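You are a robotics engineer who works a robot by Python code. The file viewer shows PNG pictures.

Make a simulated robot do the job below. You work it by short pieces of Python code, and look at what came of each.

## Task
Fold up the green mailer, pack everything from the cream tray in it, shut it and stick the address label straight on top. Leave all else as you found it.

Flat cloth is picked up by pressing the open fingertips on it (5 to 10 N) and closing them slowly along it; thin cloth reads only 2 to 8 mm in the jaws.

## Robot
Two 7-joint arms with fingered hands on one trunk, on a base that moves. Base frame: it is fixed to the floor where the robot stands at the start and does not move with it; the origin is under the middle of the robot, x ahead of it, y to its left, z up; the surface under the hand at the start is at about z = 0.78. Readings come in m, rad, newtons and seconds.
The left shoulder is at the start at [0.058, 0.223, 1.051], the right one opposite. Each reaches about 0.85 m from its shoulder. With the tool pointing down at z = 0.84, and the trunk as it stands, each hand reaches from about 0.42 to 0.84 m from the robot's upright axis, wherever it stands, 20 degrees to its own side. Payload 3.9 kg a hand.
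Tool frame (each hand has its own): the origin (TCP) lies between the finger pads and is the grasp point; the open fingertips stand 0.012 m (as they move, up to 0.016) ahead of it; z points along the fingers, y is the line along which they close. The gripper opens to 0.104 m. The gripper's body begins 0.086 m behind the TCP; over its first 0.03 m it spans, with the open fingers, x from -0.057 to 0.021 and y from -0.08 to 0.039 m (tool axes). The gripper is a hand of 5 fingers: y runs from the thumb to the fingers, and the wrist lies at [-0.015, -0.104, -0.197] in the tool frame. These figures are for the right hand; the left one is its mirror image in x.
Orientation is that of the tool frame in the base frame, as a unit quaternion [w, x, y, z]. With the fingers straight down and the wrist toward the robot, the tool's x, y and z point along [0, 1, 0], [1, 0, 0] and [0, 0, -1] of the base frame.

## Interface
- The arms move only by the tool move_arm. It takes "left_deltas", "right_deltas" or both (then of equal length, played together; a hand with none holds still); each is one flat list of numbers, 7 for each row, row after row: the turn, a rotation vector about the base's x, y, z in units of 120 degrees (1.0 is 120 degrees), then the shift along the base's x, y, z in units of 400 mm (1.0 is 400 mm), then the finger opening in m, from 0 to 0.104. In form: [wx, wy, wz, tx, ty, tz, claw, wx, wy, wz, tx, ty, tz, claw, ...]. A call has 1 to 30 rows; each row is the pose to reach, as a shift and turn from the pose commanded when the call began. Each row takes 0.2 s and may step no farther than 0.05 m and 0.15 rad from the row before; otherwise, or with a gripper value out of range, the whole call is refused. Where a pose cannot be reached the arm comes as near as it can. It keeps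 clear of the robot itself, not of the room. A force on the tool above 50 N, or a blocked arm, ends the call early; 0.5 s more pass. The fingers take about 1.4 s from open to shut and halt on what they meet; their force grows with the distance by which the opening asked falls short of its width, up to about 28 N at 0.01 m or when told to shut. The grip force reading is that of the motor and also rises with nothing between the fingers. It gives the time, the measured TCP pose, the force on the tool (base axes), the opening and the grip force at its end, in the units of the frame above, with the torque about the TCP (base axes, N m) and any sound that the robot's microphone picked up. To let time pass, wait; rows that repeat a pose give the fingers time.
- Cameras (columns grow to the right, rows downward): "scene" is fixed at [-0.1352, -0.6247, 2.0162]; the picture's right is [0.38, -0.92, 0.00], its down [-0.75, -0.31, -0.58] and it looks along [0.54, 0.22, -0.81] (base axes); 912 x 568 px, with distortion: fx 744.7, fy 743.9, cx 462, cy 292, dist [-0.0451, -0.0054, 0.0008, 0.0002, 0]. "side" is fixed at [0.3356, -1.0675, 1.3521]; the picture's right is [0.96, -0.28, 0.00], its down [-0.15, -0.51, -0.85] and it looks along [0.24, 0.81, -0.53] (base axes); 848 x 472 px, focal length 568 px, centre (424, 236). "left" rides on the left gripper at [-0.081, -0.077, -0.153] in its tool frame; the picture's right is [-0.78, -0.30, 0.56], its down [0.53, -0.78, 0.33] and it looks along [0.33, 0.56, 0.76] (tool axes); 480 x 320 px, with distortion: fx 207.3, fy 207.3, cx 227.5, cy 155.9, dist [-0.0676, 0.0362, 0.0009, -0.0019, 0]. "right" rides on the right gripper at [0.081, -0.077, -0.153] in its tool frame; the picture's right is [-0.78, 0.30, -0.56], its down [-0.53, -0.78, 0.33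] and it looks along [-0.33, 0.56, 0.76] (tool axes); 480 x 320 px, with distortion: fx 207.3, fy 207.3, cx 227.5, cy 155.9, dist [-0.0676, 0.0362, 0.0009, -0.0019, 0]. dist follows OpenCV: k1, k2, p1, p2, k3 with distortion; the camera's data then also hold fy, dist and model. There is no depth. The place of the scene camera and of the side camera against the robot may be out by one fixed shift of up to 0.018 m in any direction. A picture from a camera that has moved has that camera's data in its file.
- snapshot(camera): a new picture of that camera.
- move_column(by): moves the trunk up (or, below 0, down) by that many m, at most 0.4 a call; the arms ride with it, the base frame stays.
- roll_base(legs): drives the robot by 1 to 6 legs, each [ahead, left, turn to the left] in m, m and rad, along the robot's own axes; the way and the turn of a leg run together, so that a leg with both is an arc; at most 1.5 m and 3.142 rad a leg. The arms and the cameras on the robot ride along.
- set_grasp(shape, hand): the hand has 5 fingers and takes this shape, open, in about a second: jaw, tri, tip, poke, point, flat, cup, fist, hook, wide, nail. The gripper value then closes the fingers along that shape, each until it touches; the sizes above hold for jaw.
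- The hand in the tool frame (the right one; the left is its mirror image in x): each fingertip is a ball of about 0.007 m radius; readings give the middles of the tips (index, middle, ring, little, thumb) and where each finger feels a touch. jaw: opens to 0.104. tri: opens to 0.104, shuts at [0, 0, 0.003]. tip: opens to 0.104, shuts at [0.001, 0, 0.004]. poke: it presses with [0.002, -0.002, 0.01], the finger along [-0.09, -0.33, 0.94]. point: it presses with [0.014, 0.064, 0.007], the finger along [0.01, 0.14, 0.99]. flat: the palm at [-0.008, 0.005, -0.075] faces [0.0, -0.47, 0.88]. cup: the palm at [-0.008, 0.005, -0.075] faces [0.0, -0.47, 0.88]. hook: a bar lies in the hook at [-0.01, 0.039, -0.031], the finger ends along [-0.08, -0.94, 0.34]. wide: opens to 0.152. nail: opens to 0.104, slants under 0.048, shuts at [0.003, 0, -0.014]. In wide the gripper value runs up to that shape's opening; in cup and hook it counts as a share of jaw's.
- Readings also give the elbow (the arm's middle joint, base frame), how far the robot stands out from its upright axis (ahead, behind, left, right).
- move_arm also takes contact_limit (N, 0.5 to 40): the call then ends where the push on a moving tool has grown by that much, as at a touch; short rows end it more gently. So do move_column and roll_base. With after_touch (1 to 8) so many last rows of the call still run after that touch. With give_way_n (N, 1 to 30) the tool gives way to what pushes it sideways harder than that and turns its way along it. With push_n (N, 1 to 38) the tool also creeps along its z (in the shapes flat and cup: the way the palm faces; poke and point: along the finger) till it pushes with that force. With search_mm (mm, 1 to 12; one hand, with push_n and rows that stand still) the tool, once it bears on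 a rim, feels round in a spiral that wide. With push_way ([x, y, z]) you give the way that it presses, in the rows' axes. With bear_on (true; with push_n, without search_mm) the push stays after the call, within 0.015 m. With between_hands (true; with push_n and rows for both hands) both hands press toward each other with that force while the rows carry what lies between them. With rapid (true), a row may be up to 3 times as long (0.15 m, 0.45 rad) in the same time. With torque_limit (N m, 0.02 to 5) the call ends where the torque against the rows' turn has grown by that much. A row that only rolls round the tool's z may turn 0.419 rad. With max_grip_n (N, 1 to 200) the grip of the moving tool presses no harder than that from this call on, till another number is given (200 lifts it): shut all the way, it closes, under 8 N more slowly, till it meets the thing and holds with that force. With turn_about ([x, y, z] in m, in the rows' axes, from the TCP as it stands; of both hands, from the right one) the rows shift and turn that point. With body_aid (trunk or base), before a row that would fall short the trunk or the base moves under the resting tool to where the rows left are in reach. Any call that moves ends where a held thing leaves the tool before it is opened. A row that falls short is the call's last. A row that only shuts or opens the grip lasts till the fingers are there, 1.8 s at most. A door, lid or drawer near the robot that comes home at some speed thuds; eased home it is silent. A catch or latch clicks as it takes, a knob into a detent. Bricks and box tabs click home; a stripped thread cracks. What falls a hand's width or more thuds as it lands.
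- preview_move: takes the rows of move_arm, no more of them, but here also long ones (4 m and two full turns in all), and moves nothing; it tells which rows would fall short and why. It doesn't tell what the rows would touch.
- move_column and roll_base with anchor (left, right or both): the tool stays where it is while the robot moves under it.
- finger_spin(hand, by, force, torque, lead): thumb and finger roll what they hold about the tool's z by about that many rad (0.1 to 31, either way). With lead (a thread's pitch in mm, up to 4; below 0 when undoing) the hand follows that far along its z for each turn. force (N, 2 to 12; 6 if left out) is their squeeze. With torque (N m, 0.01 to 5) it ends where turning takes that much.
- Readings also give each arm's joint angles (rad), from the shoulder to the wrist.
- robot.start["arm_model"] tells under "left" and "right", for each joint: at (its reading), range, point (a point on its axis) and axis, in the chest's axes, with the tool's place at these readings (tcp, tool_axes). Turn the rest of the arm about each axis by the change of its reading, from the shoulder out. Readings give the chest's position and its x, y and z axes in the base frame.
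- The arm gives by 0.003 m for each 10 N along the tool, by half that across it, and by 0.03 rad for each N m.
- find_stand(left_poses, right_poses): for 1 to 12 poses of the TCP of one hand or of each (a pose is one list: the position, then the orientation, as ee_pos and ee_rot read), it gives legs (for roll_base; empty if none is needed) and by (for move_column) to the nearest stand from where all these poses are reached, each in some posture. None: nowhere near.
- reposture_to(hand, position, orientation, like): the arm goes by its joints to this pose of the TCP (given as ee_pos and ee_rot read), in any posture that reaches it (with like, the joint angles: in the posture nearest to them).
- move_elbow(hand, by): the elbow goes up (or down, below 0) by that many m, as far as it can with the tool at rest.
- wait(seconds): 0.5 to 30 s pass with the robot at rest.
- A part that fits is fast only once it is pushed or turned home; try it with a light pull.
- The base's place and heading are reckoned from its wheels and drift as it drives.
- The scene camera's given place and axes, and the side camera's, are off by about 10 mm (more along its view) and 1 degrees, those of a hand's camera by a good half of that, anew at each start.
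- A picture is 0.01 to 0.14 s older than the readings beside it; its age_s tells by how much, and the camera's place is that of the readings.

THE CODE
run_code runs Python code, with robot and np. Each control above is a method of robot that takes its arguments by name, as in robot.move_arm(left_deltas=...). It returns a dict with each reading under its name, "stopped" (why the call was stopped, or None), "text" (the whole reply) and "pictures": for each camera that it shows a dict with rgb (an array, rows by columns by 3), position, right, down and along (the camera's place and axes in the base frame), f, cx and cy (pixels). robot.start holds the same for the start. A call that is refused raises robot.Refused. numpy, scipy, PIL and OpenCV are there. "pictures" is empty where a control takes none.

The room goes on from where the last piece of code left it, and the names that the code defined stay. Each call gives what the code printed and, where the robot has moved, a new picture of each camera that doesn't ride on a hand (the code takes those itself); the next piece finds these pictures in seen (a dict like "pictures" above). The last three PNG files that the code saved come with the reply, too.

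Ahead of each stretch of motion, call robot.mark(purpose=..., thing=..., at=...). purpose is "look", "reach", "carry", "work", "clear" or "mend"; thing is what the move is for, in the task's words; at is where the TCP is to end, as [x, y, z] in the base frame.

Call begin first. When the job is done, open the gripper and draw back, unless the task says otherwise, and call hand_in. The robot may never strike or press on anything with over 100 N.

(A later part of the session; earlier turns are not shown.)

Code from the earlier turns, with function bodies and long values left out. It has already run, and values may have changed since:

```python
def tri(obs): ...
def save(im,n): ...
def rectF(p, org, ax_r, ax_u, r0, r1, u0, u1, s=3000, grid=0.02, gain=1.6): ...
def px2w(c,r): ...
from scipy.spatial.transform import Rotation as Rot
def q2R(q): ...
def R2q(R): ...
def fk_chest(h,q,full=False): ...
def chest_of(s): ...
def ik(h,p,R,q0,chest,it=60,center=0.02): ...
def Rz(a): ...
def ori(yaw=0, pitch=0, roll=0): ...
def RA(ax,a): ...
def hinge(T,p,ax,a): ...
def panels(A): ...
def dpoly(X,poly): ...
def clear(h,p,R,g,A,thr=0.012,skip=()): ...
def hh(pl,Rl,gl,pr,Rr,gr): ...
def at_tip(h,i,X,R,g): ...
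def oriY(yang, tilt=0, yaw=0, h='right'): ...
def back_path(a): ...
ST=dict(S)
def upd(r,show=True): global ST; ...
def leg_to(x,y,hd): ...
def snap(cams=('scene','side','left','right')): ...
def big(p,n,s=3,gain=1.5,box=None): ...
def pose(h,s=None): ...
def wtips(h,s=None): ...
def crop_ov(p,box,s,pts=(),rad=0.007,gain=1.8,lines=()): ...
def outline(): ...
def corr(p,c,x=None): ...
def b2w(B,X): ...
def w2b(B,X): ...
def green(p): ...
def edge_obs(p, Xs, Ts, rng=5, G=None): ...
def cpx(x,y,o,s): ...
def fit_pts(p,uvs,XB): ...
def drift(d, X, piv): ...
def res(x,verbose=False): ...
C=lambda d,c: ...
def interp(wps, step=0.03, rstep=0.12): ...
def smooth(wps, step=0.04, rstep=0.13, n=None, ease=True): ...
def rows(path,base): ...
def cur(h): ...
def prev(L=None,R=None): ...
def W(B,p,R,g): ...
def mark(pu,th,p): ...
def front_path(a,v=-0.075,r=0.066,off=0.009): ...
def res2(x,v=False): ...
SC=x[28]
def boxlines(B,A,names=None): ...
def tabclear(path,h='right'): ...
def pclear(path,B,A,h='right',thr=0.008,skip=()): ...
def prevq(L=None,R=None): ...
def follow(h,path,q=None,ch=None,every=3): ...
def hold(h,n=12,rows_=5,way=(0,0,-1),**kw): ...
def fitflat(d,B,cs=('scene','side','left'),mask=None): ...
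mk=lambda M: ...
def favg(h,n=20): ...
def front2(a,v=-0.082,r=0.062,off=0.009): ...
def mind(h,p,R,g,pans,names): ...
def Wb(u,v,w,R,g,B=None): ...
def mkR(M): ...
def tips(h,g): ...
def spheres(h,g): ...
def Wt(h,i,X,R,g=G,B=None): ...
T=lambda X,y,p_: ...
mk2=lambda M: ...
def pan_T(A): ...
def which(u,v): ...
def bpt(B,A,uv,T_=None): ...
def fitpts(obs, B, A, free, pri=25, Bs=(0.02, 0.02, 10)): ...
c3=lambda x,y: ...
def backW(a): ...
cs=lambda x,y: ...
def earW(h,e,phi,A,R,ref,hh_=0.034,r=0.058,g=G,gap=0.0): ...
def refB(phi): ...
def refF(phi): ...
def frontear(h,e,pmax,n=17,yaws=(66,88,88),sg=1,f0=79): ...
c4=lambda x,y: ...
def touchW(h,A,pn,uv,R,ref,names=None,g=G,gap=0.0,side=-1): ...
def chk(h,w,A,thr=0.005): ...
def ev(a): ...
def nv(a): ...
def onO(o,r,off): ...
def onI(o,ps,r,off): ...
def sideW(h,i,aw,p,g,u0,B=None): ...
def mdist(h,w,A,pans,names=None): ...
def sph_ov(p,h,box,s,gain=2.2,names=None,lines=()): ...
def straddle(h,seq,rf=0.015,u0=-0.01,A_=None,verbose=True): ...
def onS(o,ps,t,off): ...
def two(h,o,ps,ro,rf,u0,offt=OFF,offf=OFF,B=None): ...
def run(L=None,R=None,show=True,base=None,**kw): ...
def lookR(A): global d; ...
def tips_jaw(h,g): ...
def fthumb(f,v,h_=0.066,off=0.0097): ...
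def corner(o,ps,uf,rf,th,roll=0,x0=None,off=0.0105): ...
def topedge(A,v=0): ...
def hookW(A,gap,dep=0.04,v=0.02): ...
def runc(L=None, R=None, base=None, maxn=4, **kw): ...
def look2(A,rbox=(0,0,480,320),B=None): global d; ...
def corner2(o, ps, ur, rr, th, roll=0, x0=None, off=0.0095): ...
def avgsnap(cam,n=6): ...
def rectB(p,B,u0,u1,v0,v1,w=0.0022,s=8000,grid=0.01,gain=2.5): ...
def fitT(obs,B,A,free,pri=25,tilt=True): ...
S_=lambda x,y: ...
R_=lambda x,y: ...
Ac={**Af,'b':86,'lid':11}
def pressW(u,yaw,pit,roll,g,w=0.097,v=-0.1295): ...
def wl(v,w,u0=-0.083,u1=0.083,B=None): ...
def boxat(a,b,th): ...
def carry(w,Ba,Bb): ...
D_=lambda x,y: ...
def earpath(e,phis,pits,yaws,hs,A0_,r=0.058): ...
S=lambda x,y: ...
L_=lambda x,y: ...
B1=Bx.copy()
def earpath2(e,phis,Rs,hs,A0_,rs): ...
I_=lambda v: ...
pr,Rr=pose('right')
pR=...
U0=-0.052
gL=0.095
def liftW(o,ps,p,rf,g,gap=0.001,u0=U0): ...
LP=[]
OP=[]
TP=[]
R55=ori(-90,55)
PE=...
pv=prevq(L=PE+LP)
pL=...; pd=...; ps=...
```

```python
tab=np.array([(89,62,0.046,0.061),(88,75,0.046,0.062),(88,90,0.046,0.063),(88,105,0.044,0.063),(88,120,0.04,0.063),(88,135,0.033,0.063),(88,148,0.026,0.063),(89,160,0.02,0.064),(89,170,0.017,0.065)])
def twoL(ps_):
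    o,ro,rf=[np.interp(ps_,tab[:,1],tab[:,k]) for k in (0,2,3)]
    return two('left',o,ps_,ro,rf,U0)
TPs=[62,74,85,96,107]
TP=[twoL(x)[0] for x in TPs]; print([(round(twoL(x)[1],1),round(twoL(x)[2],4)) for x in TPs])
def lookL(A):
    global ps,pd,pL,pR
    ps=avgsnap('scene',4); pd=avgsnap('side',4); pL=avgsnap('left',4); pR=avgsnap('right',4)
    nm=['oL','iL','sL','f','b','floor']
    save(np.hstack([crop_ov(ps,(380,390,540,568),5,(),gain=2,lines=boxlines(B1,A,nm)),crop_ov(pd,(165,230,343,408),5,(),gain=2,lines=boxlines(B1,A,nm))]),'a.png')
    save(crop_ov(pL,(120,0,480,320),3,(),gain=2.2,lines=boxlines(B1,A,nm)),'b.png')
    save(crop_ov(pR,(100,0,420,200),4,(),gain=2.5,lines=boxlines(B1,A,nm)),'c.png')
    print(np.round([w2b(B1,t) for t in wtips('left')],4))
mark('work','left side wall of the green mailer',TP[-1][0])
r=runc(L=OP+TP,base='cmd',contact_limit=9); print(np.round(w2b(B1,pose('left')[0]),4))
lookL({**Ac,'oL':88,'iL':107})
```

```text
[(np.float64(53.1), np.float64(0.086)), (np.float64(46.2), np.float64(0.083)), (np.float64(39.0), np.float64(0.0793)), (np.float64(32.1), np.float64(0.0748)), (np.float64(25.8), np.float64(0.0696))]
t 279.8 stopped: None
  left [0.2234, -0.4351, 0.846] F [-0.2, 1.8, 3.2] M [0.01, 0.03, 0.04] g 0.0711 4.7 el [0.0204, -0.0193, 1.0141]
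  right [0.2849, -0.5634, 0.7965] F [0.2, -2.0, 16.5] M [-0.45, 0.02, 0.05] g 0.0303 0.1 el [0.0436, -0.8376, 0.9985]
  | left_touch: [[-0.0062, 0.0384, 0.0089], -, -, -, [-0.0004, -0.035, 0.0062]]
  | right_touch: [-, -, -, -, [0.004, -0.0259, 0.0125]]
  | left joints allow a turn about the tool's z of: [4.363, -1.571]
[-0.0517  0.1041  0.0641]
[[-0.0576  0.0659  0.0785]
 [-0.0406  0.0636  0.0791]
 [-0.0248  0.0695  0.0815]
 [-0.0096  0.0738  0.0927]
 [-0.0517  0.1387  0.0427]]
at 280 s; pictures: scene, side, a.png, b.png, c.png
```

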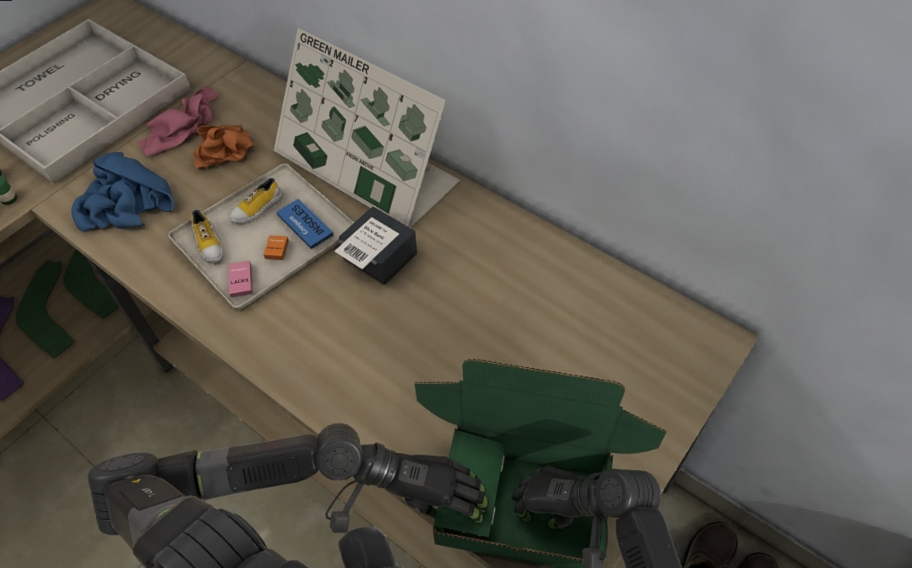

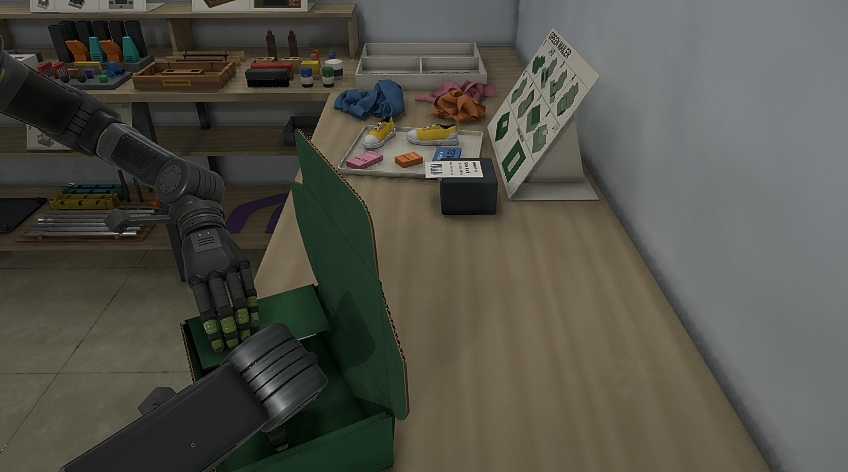

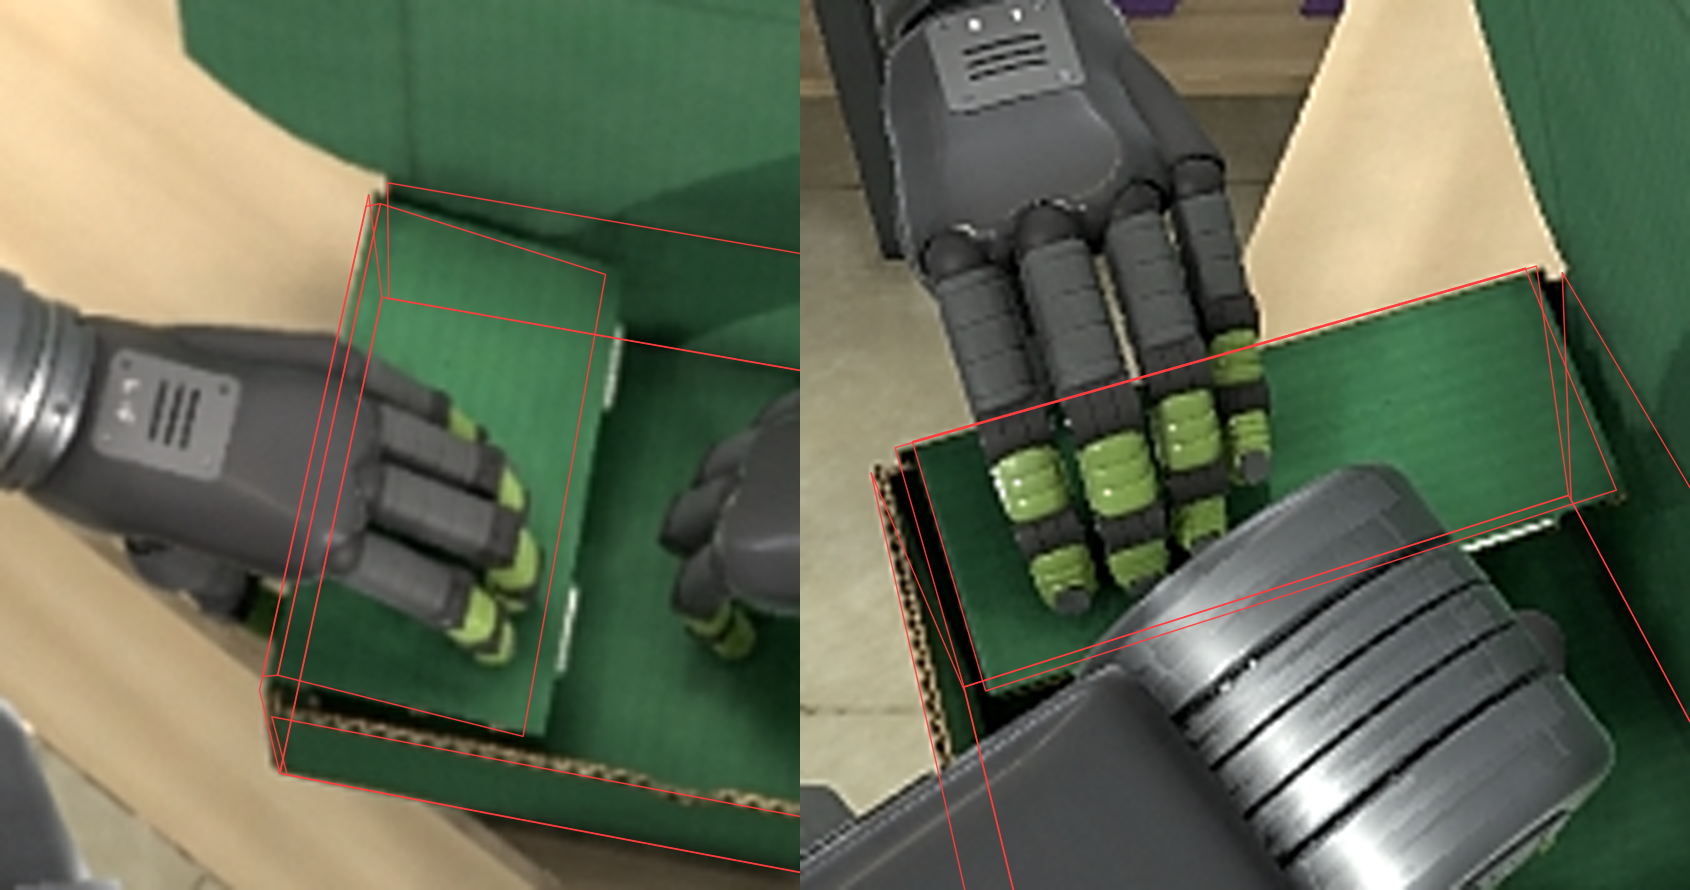

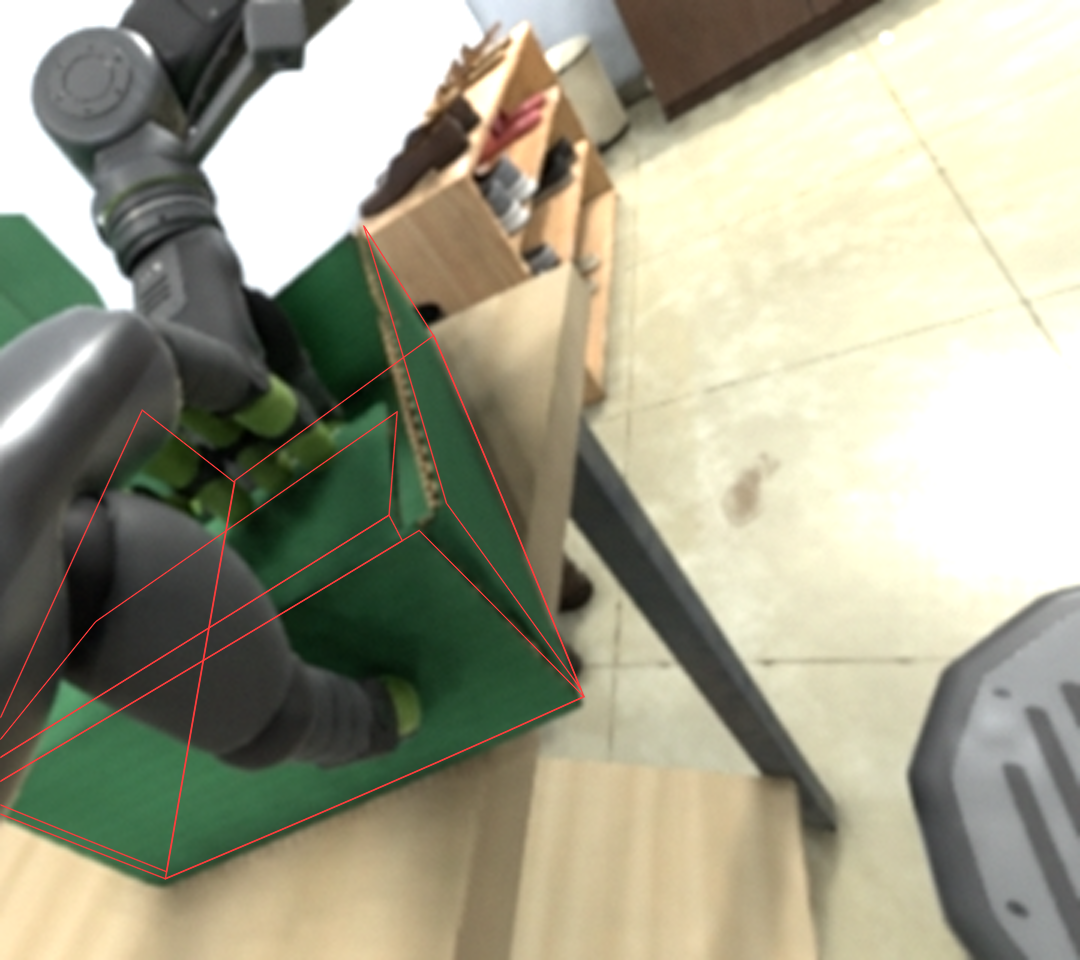

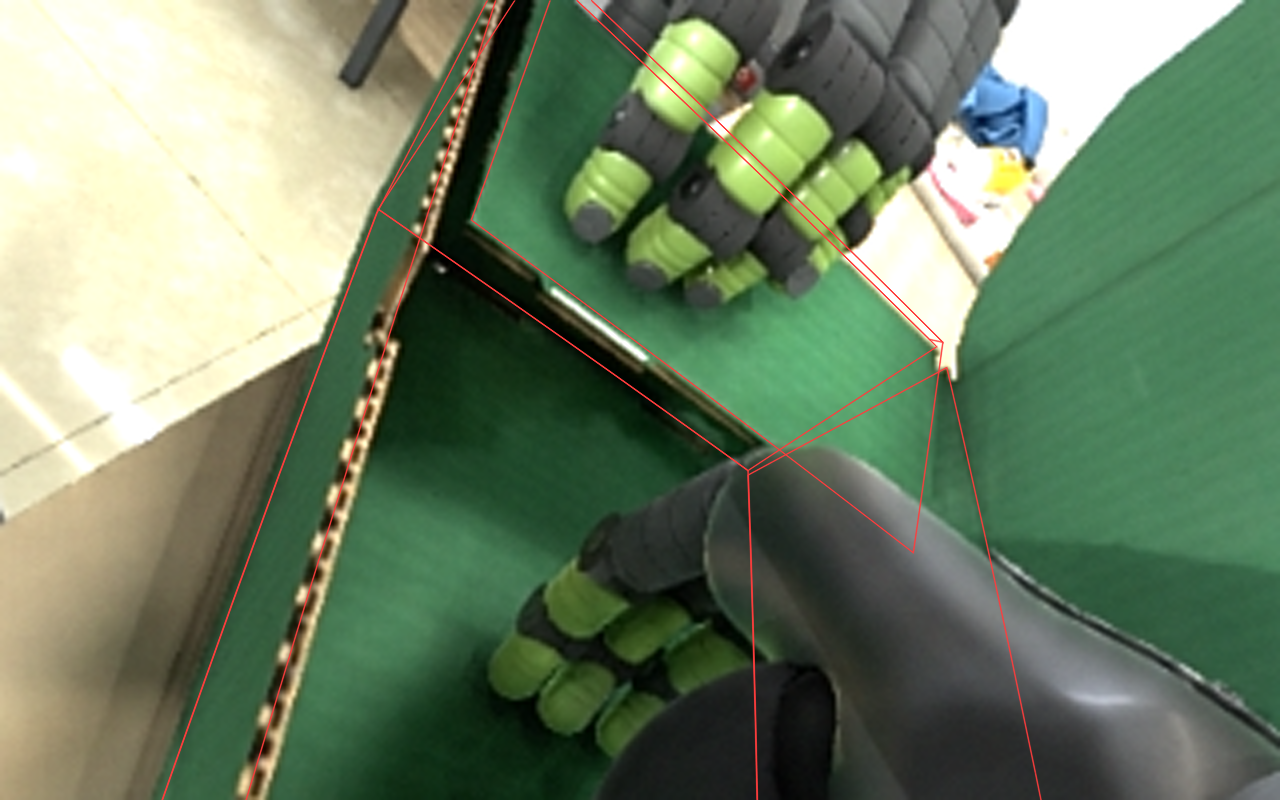

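```python
vv=Rz(B1[2])@np.array([0,1.,0])
TP2=[(lambda w:(w[0]+vv*0.002,w[1],w[2]))(twoL(x)[0]) for x in (116,126,136,145,153,160)]
mark('work','left side wall of the green mailer',TP2[-1][0])
r=runc(L=TP2,base='cmd',contact_limit=9); print(np.round(w2b(B1,pose('left')[0]),4))
lookL({**Ac,'oL':88,'iL':160})
```

```text
t 282.0 stopped: None
  left [0.2221, -0.4188, 0.8094] F [-0.4, 1.5, 2.2] M [0.04, 0.0, 0.03] g 0.0369 10.3 el [0.0367, -0.0306, 1.0018]
  right [0.2847, -0.5632, 0.7962] F [0.8, -2.6, 15.8] M [-0.43, 0.08, 0.0] g 0.032 0.0 el [0.0441, -0.8368, 0.9978]
  | left_touch: [[-0.0064, 0.0172, 0.0041], -, -, -, [-0.0004, -0.0151, 0.0035]]
  | right_touch: [-, -, -, -, [0.0037, -0.0267, 0.0125]]
  | left joints allow a turn about the tool's z of: [4.189, -1.745]
[-0.0497  0.1203  0.0275]
[[-0.056   0.0974  0.0285]
 [-0.0383  0.0949  0.0289]
 [-0.0225  0.0895  0.0333]
 [-0.0069  0.0989  0.0439]
 [-0.0499  0.141   0.021 ]]
at 282 s; pictures: scene, side, a.png, b.png, c.png
```

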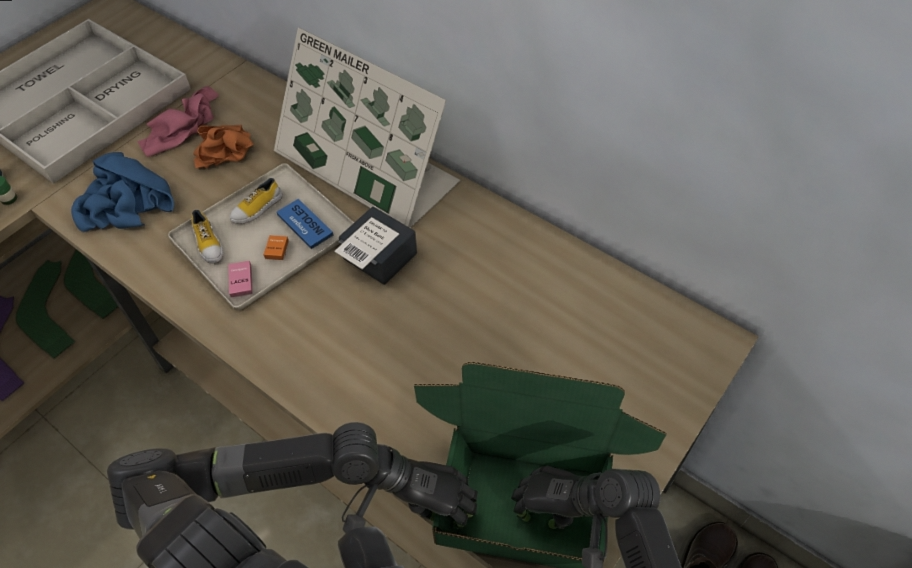

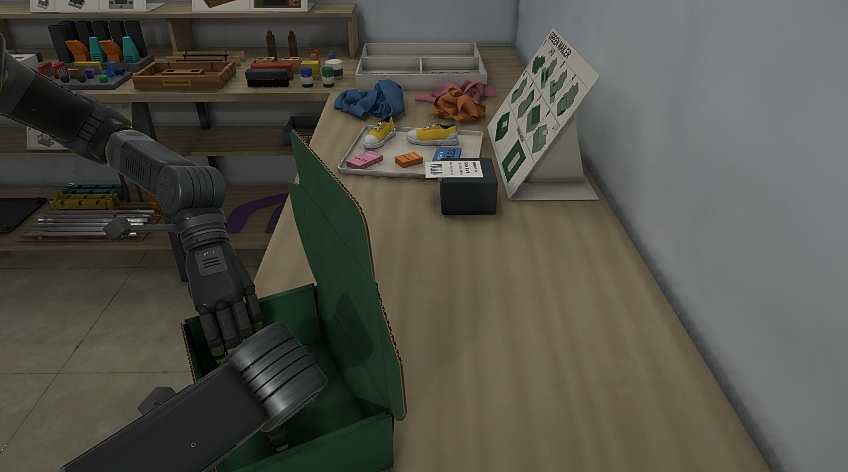

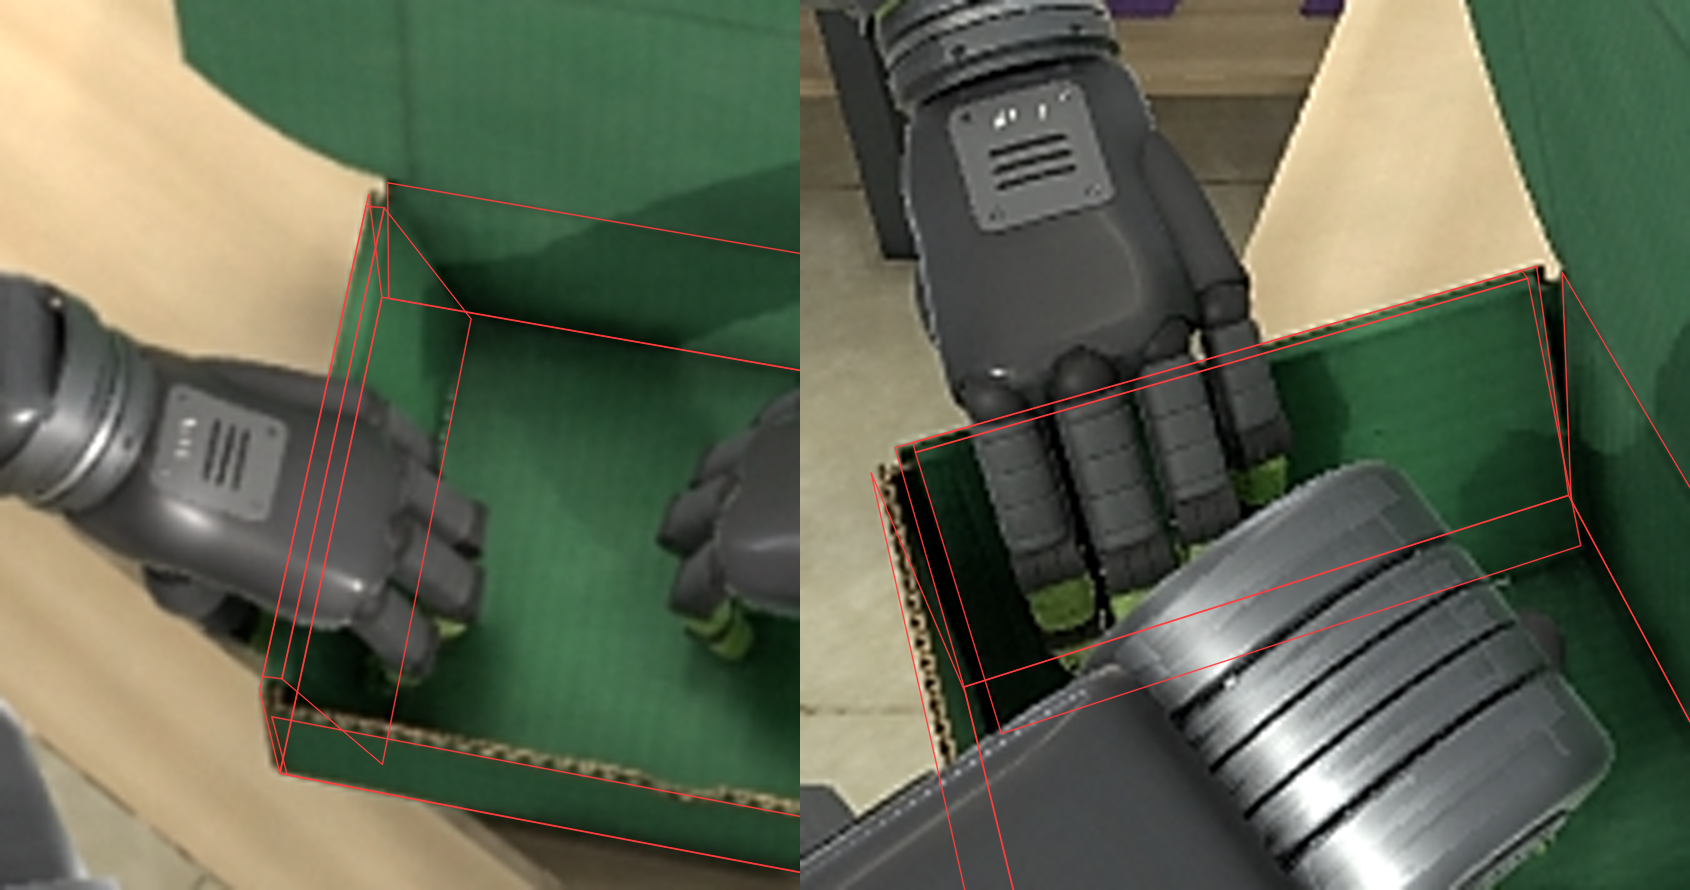

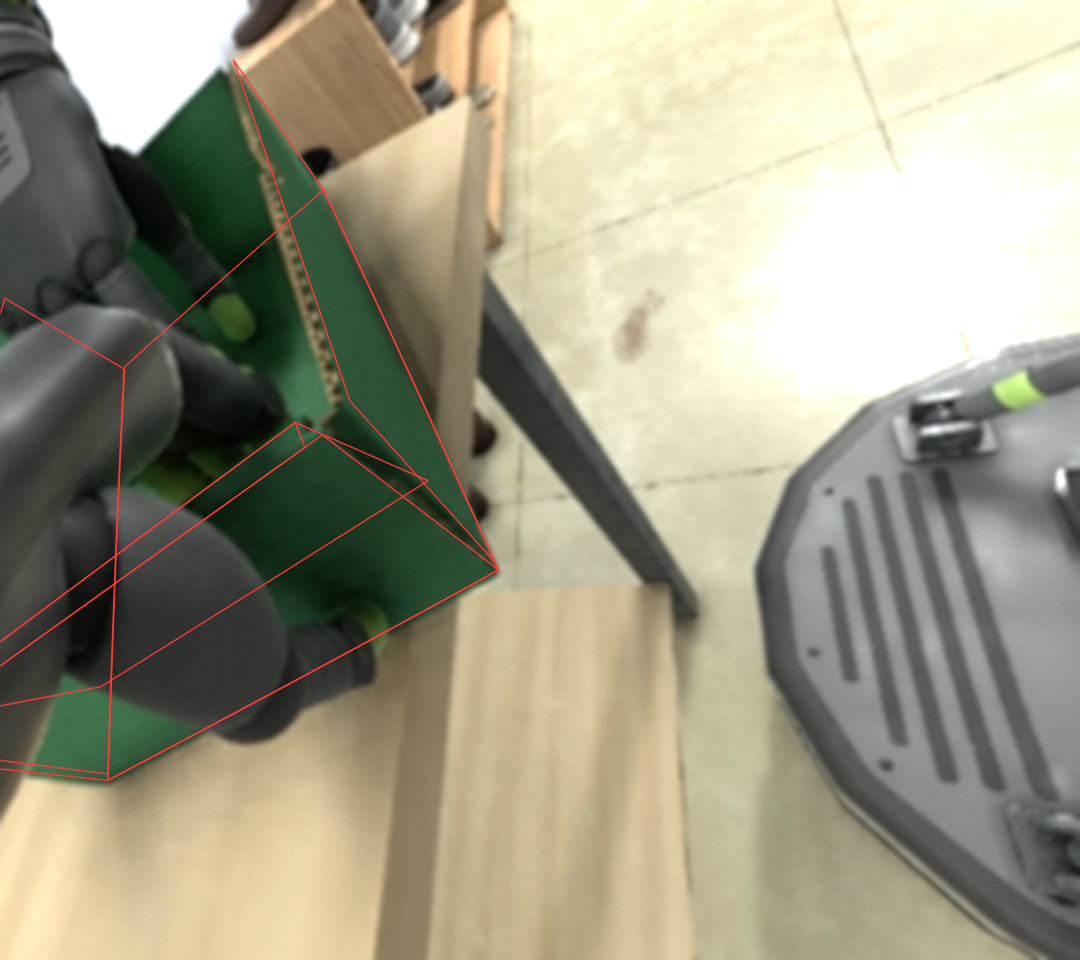

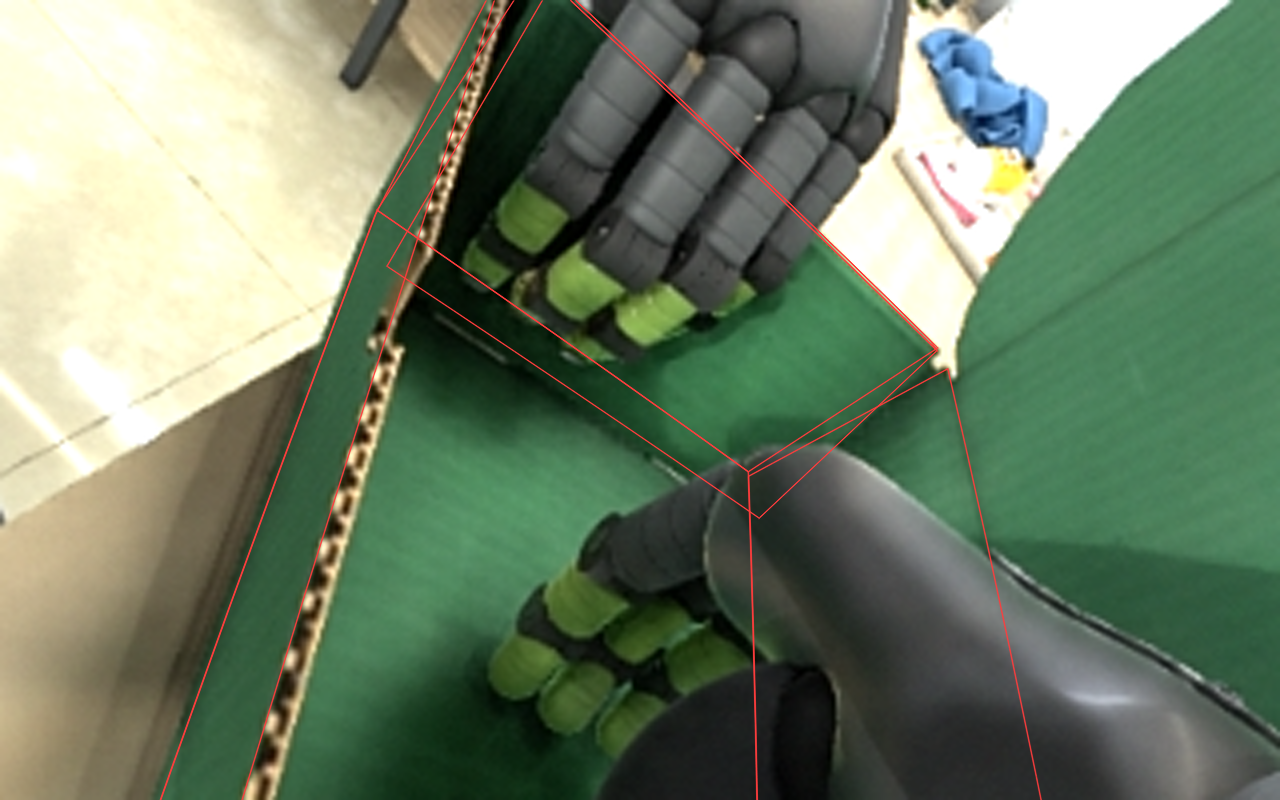

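```python
P=[]
for g,p,wt in [(0.026,9,0.019),(0.02,8,0.017),(0.014,8,0.016),(0.008,8,0.0155),(0.0,8,0.0155)]:
    R=ori(-90,p); ge=max(g+0.003,0.009)
    X=np.array([-0.052,0.1415,wt])-R@tips('left',ge)[4]; P.append(W(B1,X,R,g))
    print(np.round(X,4))
mark('work','left side wall of the green mailer',P[-1][0])
r=runc(L=P+[P[-1]]*2,base='cmd',contact_limit=14); print(np.round(w2b(B1,pose('left')[0]),4))
lookL({**Ac,'oL':90,'iL':180})
```

```text
[-0.052   0.1197  0.0252]
[-0.052   0.1226  0.0225]
[-0.052   0.1256  0.0211]
[-0.052   0.1285  0.0202]
[-0.052   0.1295  0.0201]
t 284.2 stopped: stopped in row 6 (left hand): the force on the tool changed by as much as was asked; the commanded pose now lies on the row's line, as far along as the tool got
  left [0.221, -0.4164, 0.8085] F [-0.4, 0.7, 3.0] M [-0.06, 0.02, -0.05] g 0.0213 28.5 el [0.0405, -0.0327, 1.0055]
  right [0.285, -0.5635, 0.7963] F [0.4, -2.1, 15.3] M [-0.41, 0.05, 0.01] g 0.0311 0.1 el [0.0429, -0.8369, 0.9976]
  | left_touch: [[-0.0059, 0.0122, 0.0038], [0.0097, 0.0123, 0.0029], [0.0272, 0.0124, -0.0005], [0.0428, 0.012, -0.0123], [0.0001, -0.0105, 0.0017]]
  | right_touch: [-, -, -, -, [0.004, -0.0251, 0.0112]]
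  | left joints allow a turn about the tool's z of: [4.189, -1.745]
  | stopped in row 6 (left hand): the force on the tool changed by as much as was asked; the commanded pose now lies on the row's line, as far along as the tool got
[-0.0503  0.1229  0.0266]
[[-0.0571  0.1066  0.0249]
 [-0.0406  0.1049  0.0263]
 [-0.0236  0.1046  0.0309]
 [-0.0068  0.1094  0.0416]
 [-0.0498  0.1372  0.0223]]
at 285 s; pictures: scene, side, a.png, b.png, c.png
```

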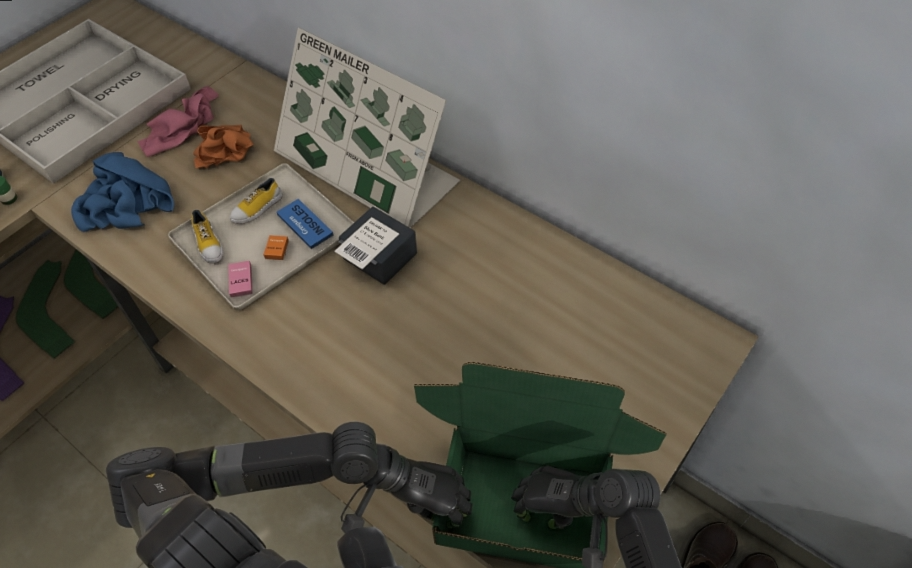

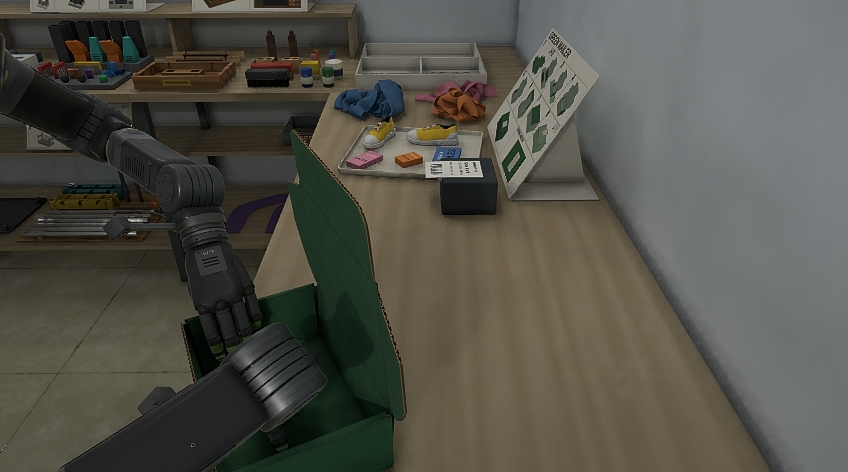

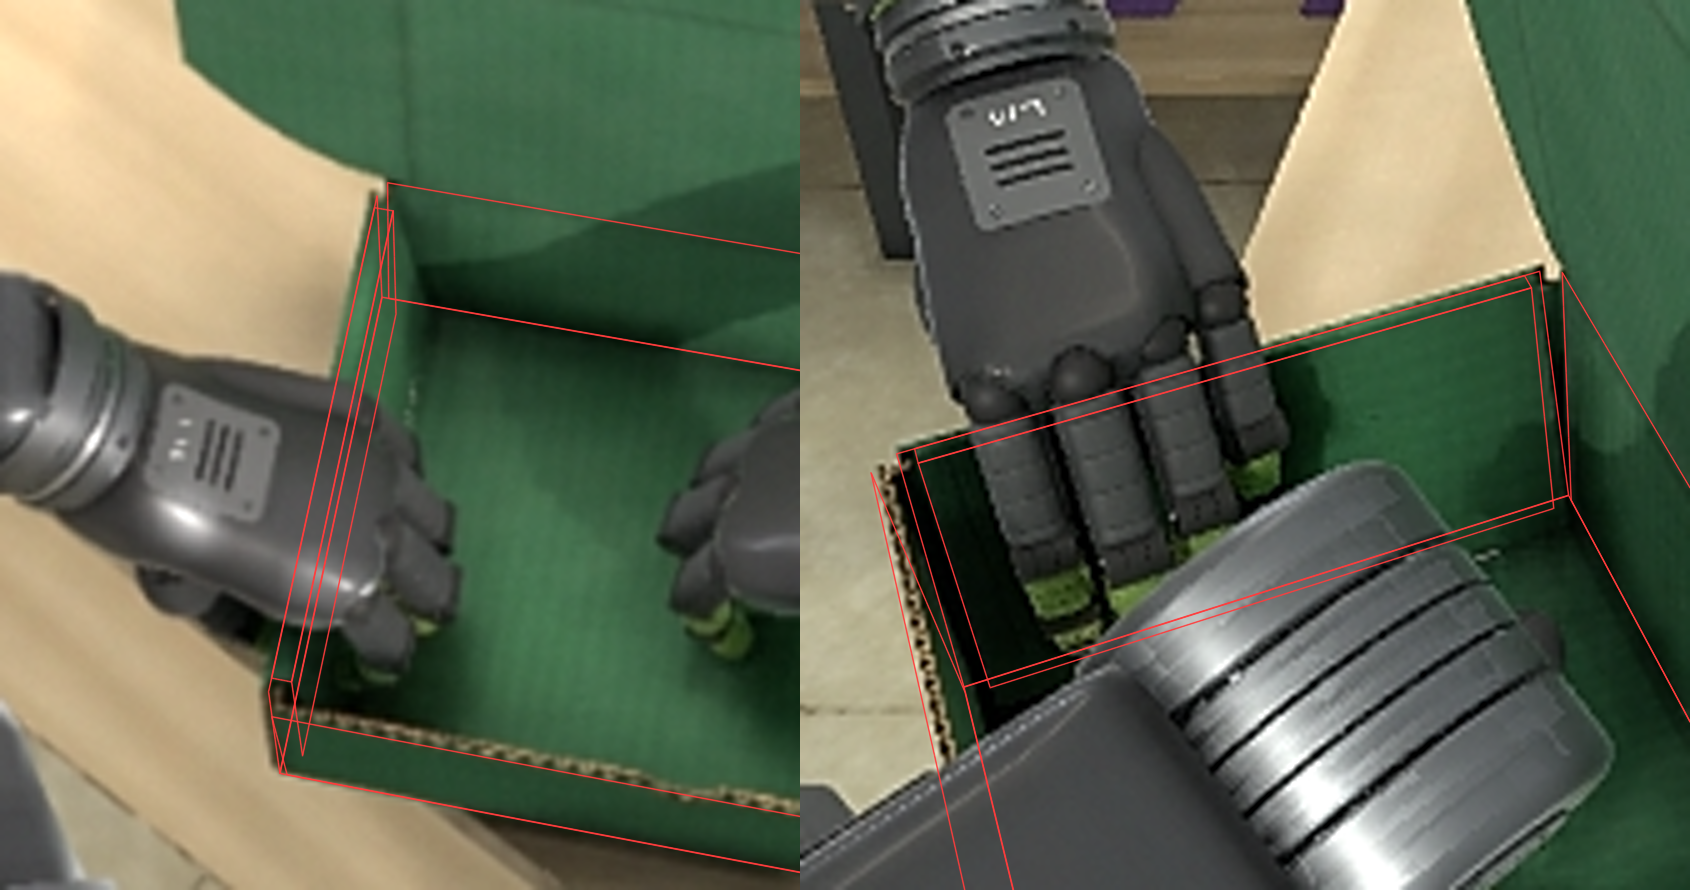

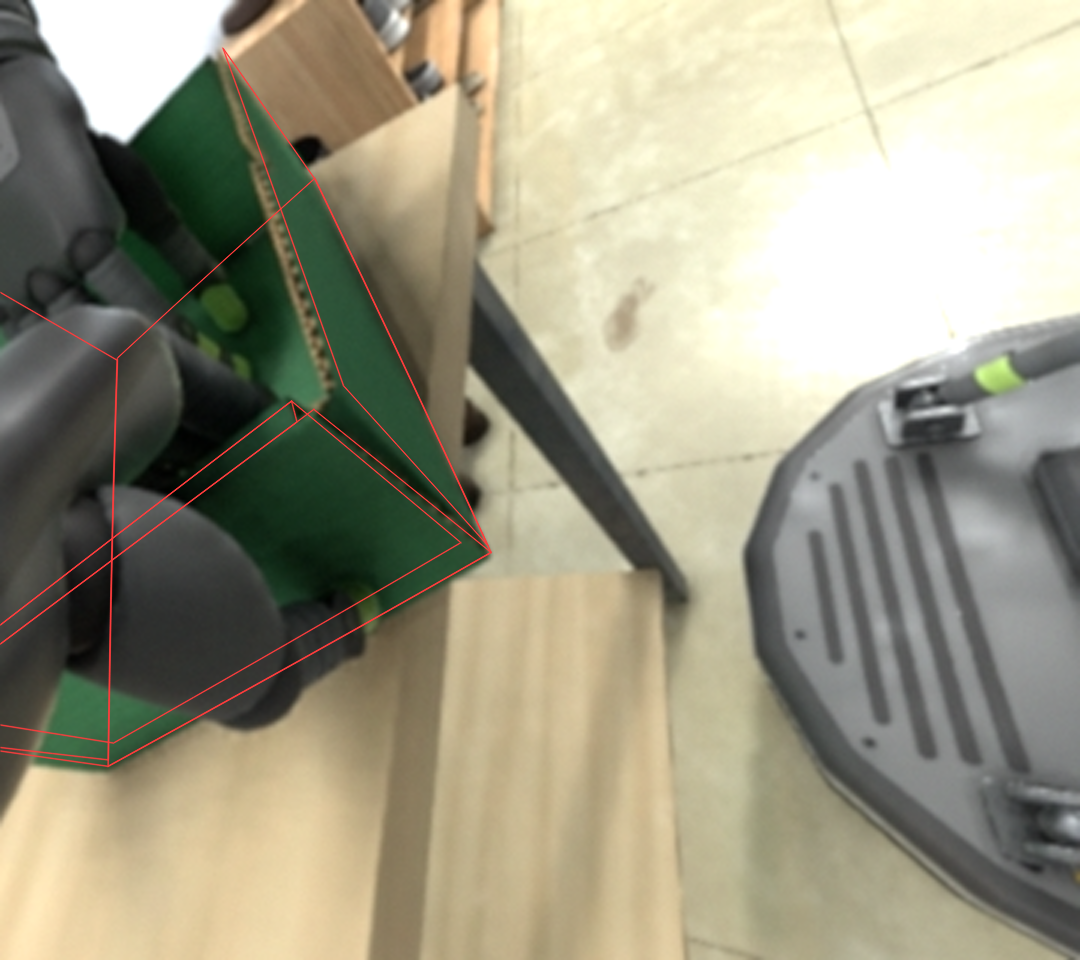

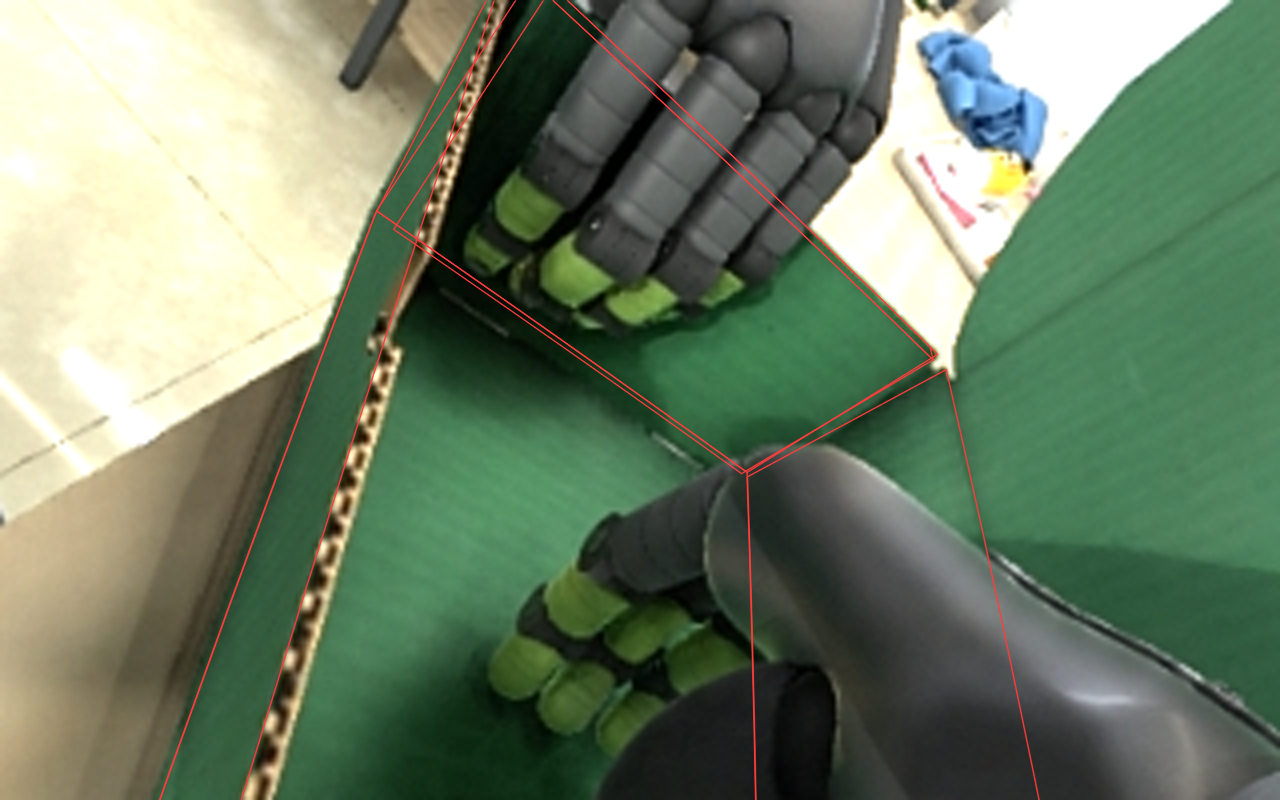

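```python
pl,Rl=pose('left'); pb=w2b(B1,pl); Rb=Rz(-B1[2])@Rl
print(np.round(Rot.from_matrix(Rb@ori(-90,0).T).as_rotvec(degrees=True),1))
P=[Wb(pb[0],pb[1]+dv,pb[2]+dw,ori(-90,p),0.0) for dv,dw,p in [(0.001,0.0005,11),(0.0025,0.001,14),(0.004,0.0012,16.5),(0.0055,0.0013,18),(0.0065,0.0013,18)]]
mark('work','left side wall of the green mailer',P[-1][0])
r=runc(L=P+[P[-1]],contact_limit=12); print(np.round(w2b(B1,pose('left')[0]),4))
lookL({**Ac,'oL':90,'iL':180})
```

```text
[-8.9 -0.   0. ]
t 287.0 stopped: None
  left [0.2196, -0.4095, 0.8085] F [0.6, -6.4, -0.6] M [0.87, 0.15, -0.6] g 0.0107 28.0 el [0.0302, -0.0121, 1.021]
  right [0.2851, -0.564, 0.7966] F [-0.4, -0.1, 15.9] M [-0.39, 0.05, 0.01] g 0.0298 0.1 el [0.0429, -0.8369, 0.9976]
  | left_touch: [[-0.0063, 0.0051, 0.0029], [0.0116, 0.0049, 0.0013], [0.027, 0.0058, -0.0033], [0.0494, 0.0201, -0.054], [0.0001, -0.0046, 0.0028]]
  | right_touch: [-, -, -, -, [0.0037, -0.0249, 0.0123]]
  | left joints allow a turn about the tool's z of: [4.189, -1.571]
[-0.0503  0.1299  0.0266]
[[-0.0579  0.12    0.0263]
 [-0.0397  0.1196  0.0271]
 [-0.0235  0.1189  0.0316]
 [-0.0087  0.1193  0.0433]
 [-0.0498  0.1388  0.0223]]
at 287 s; pictures: scene, side, a.png, b.png, c.png
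```

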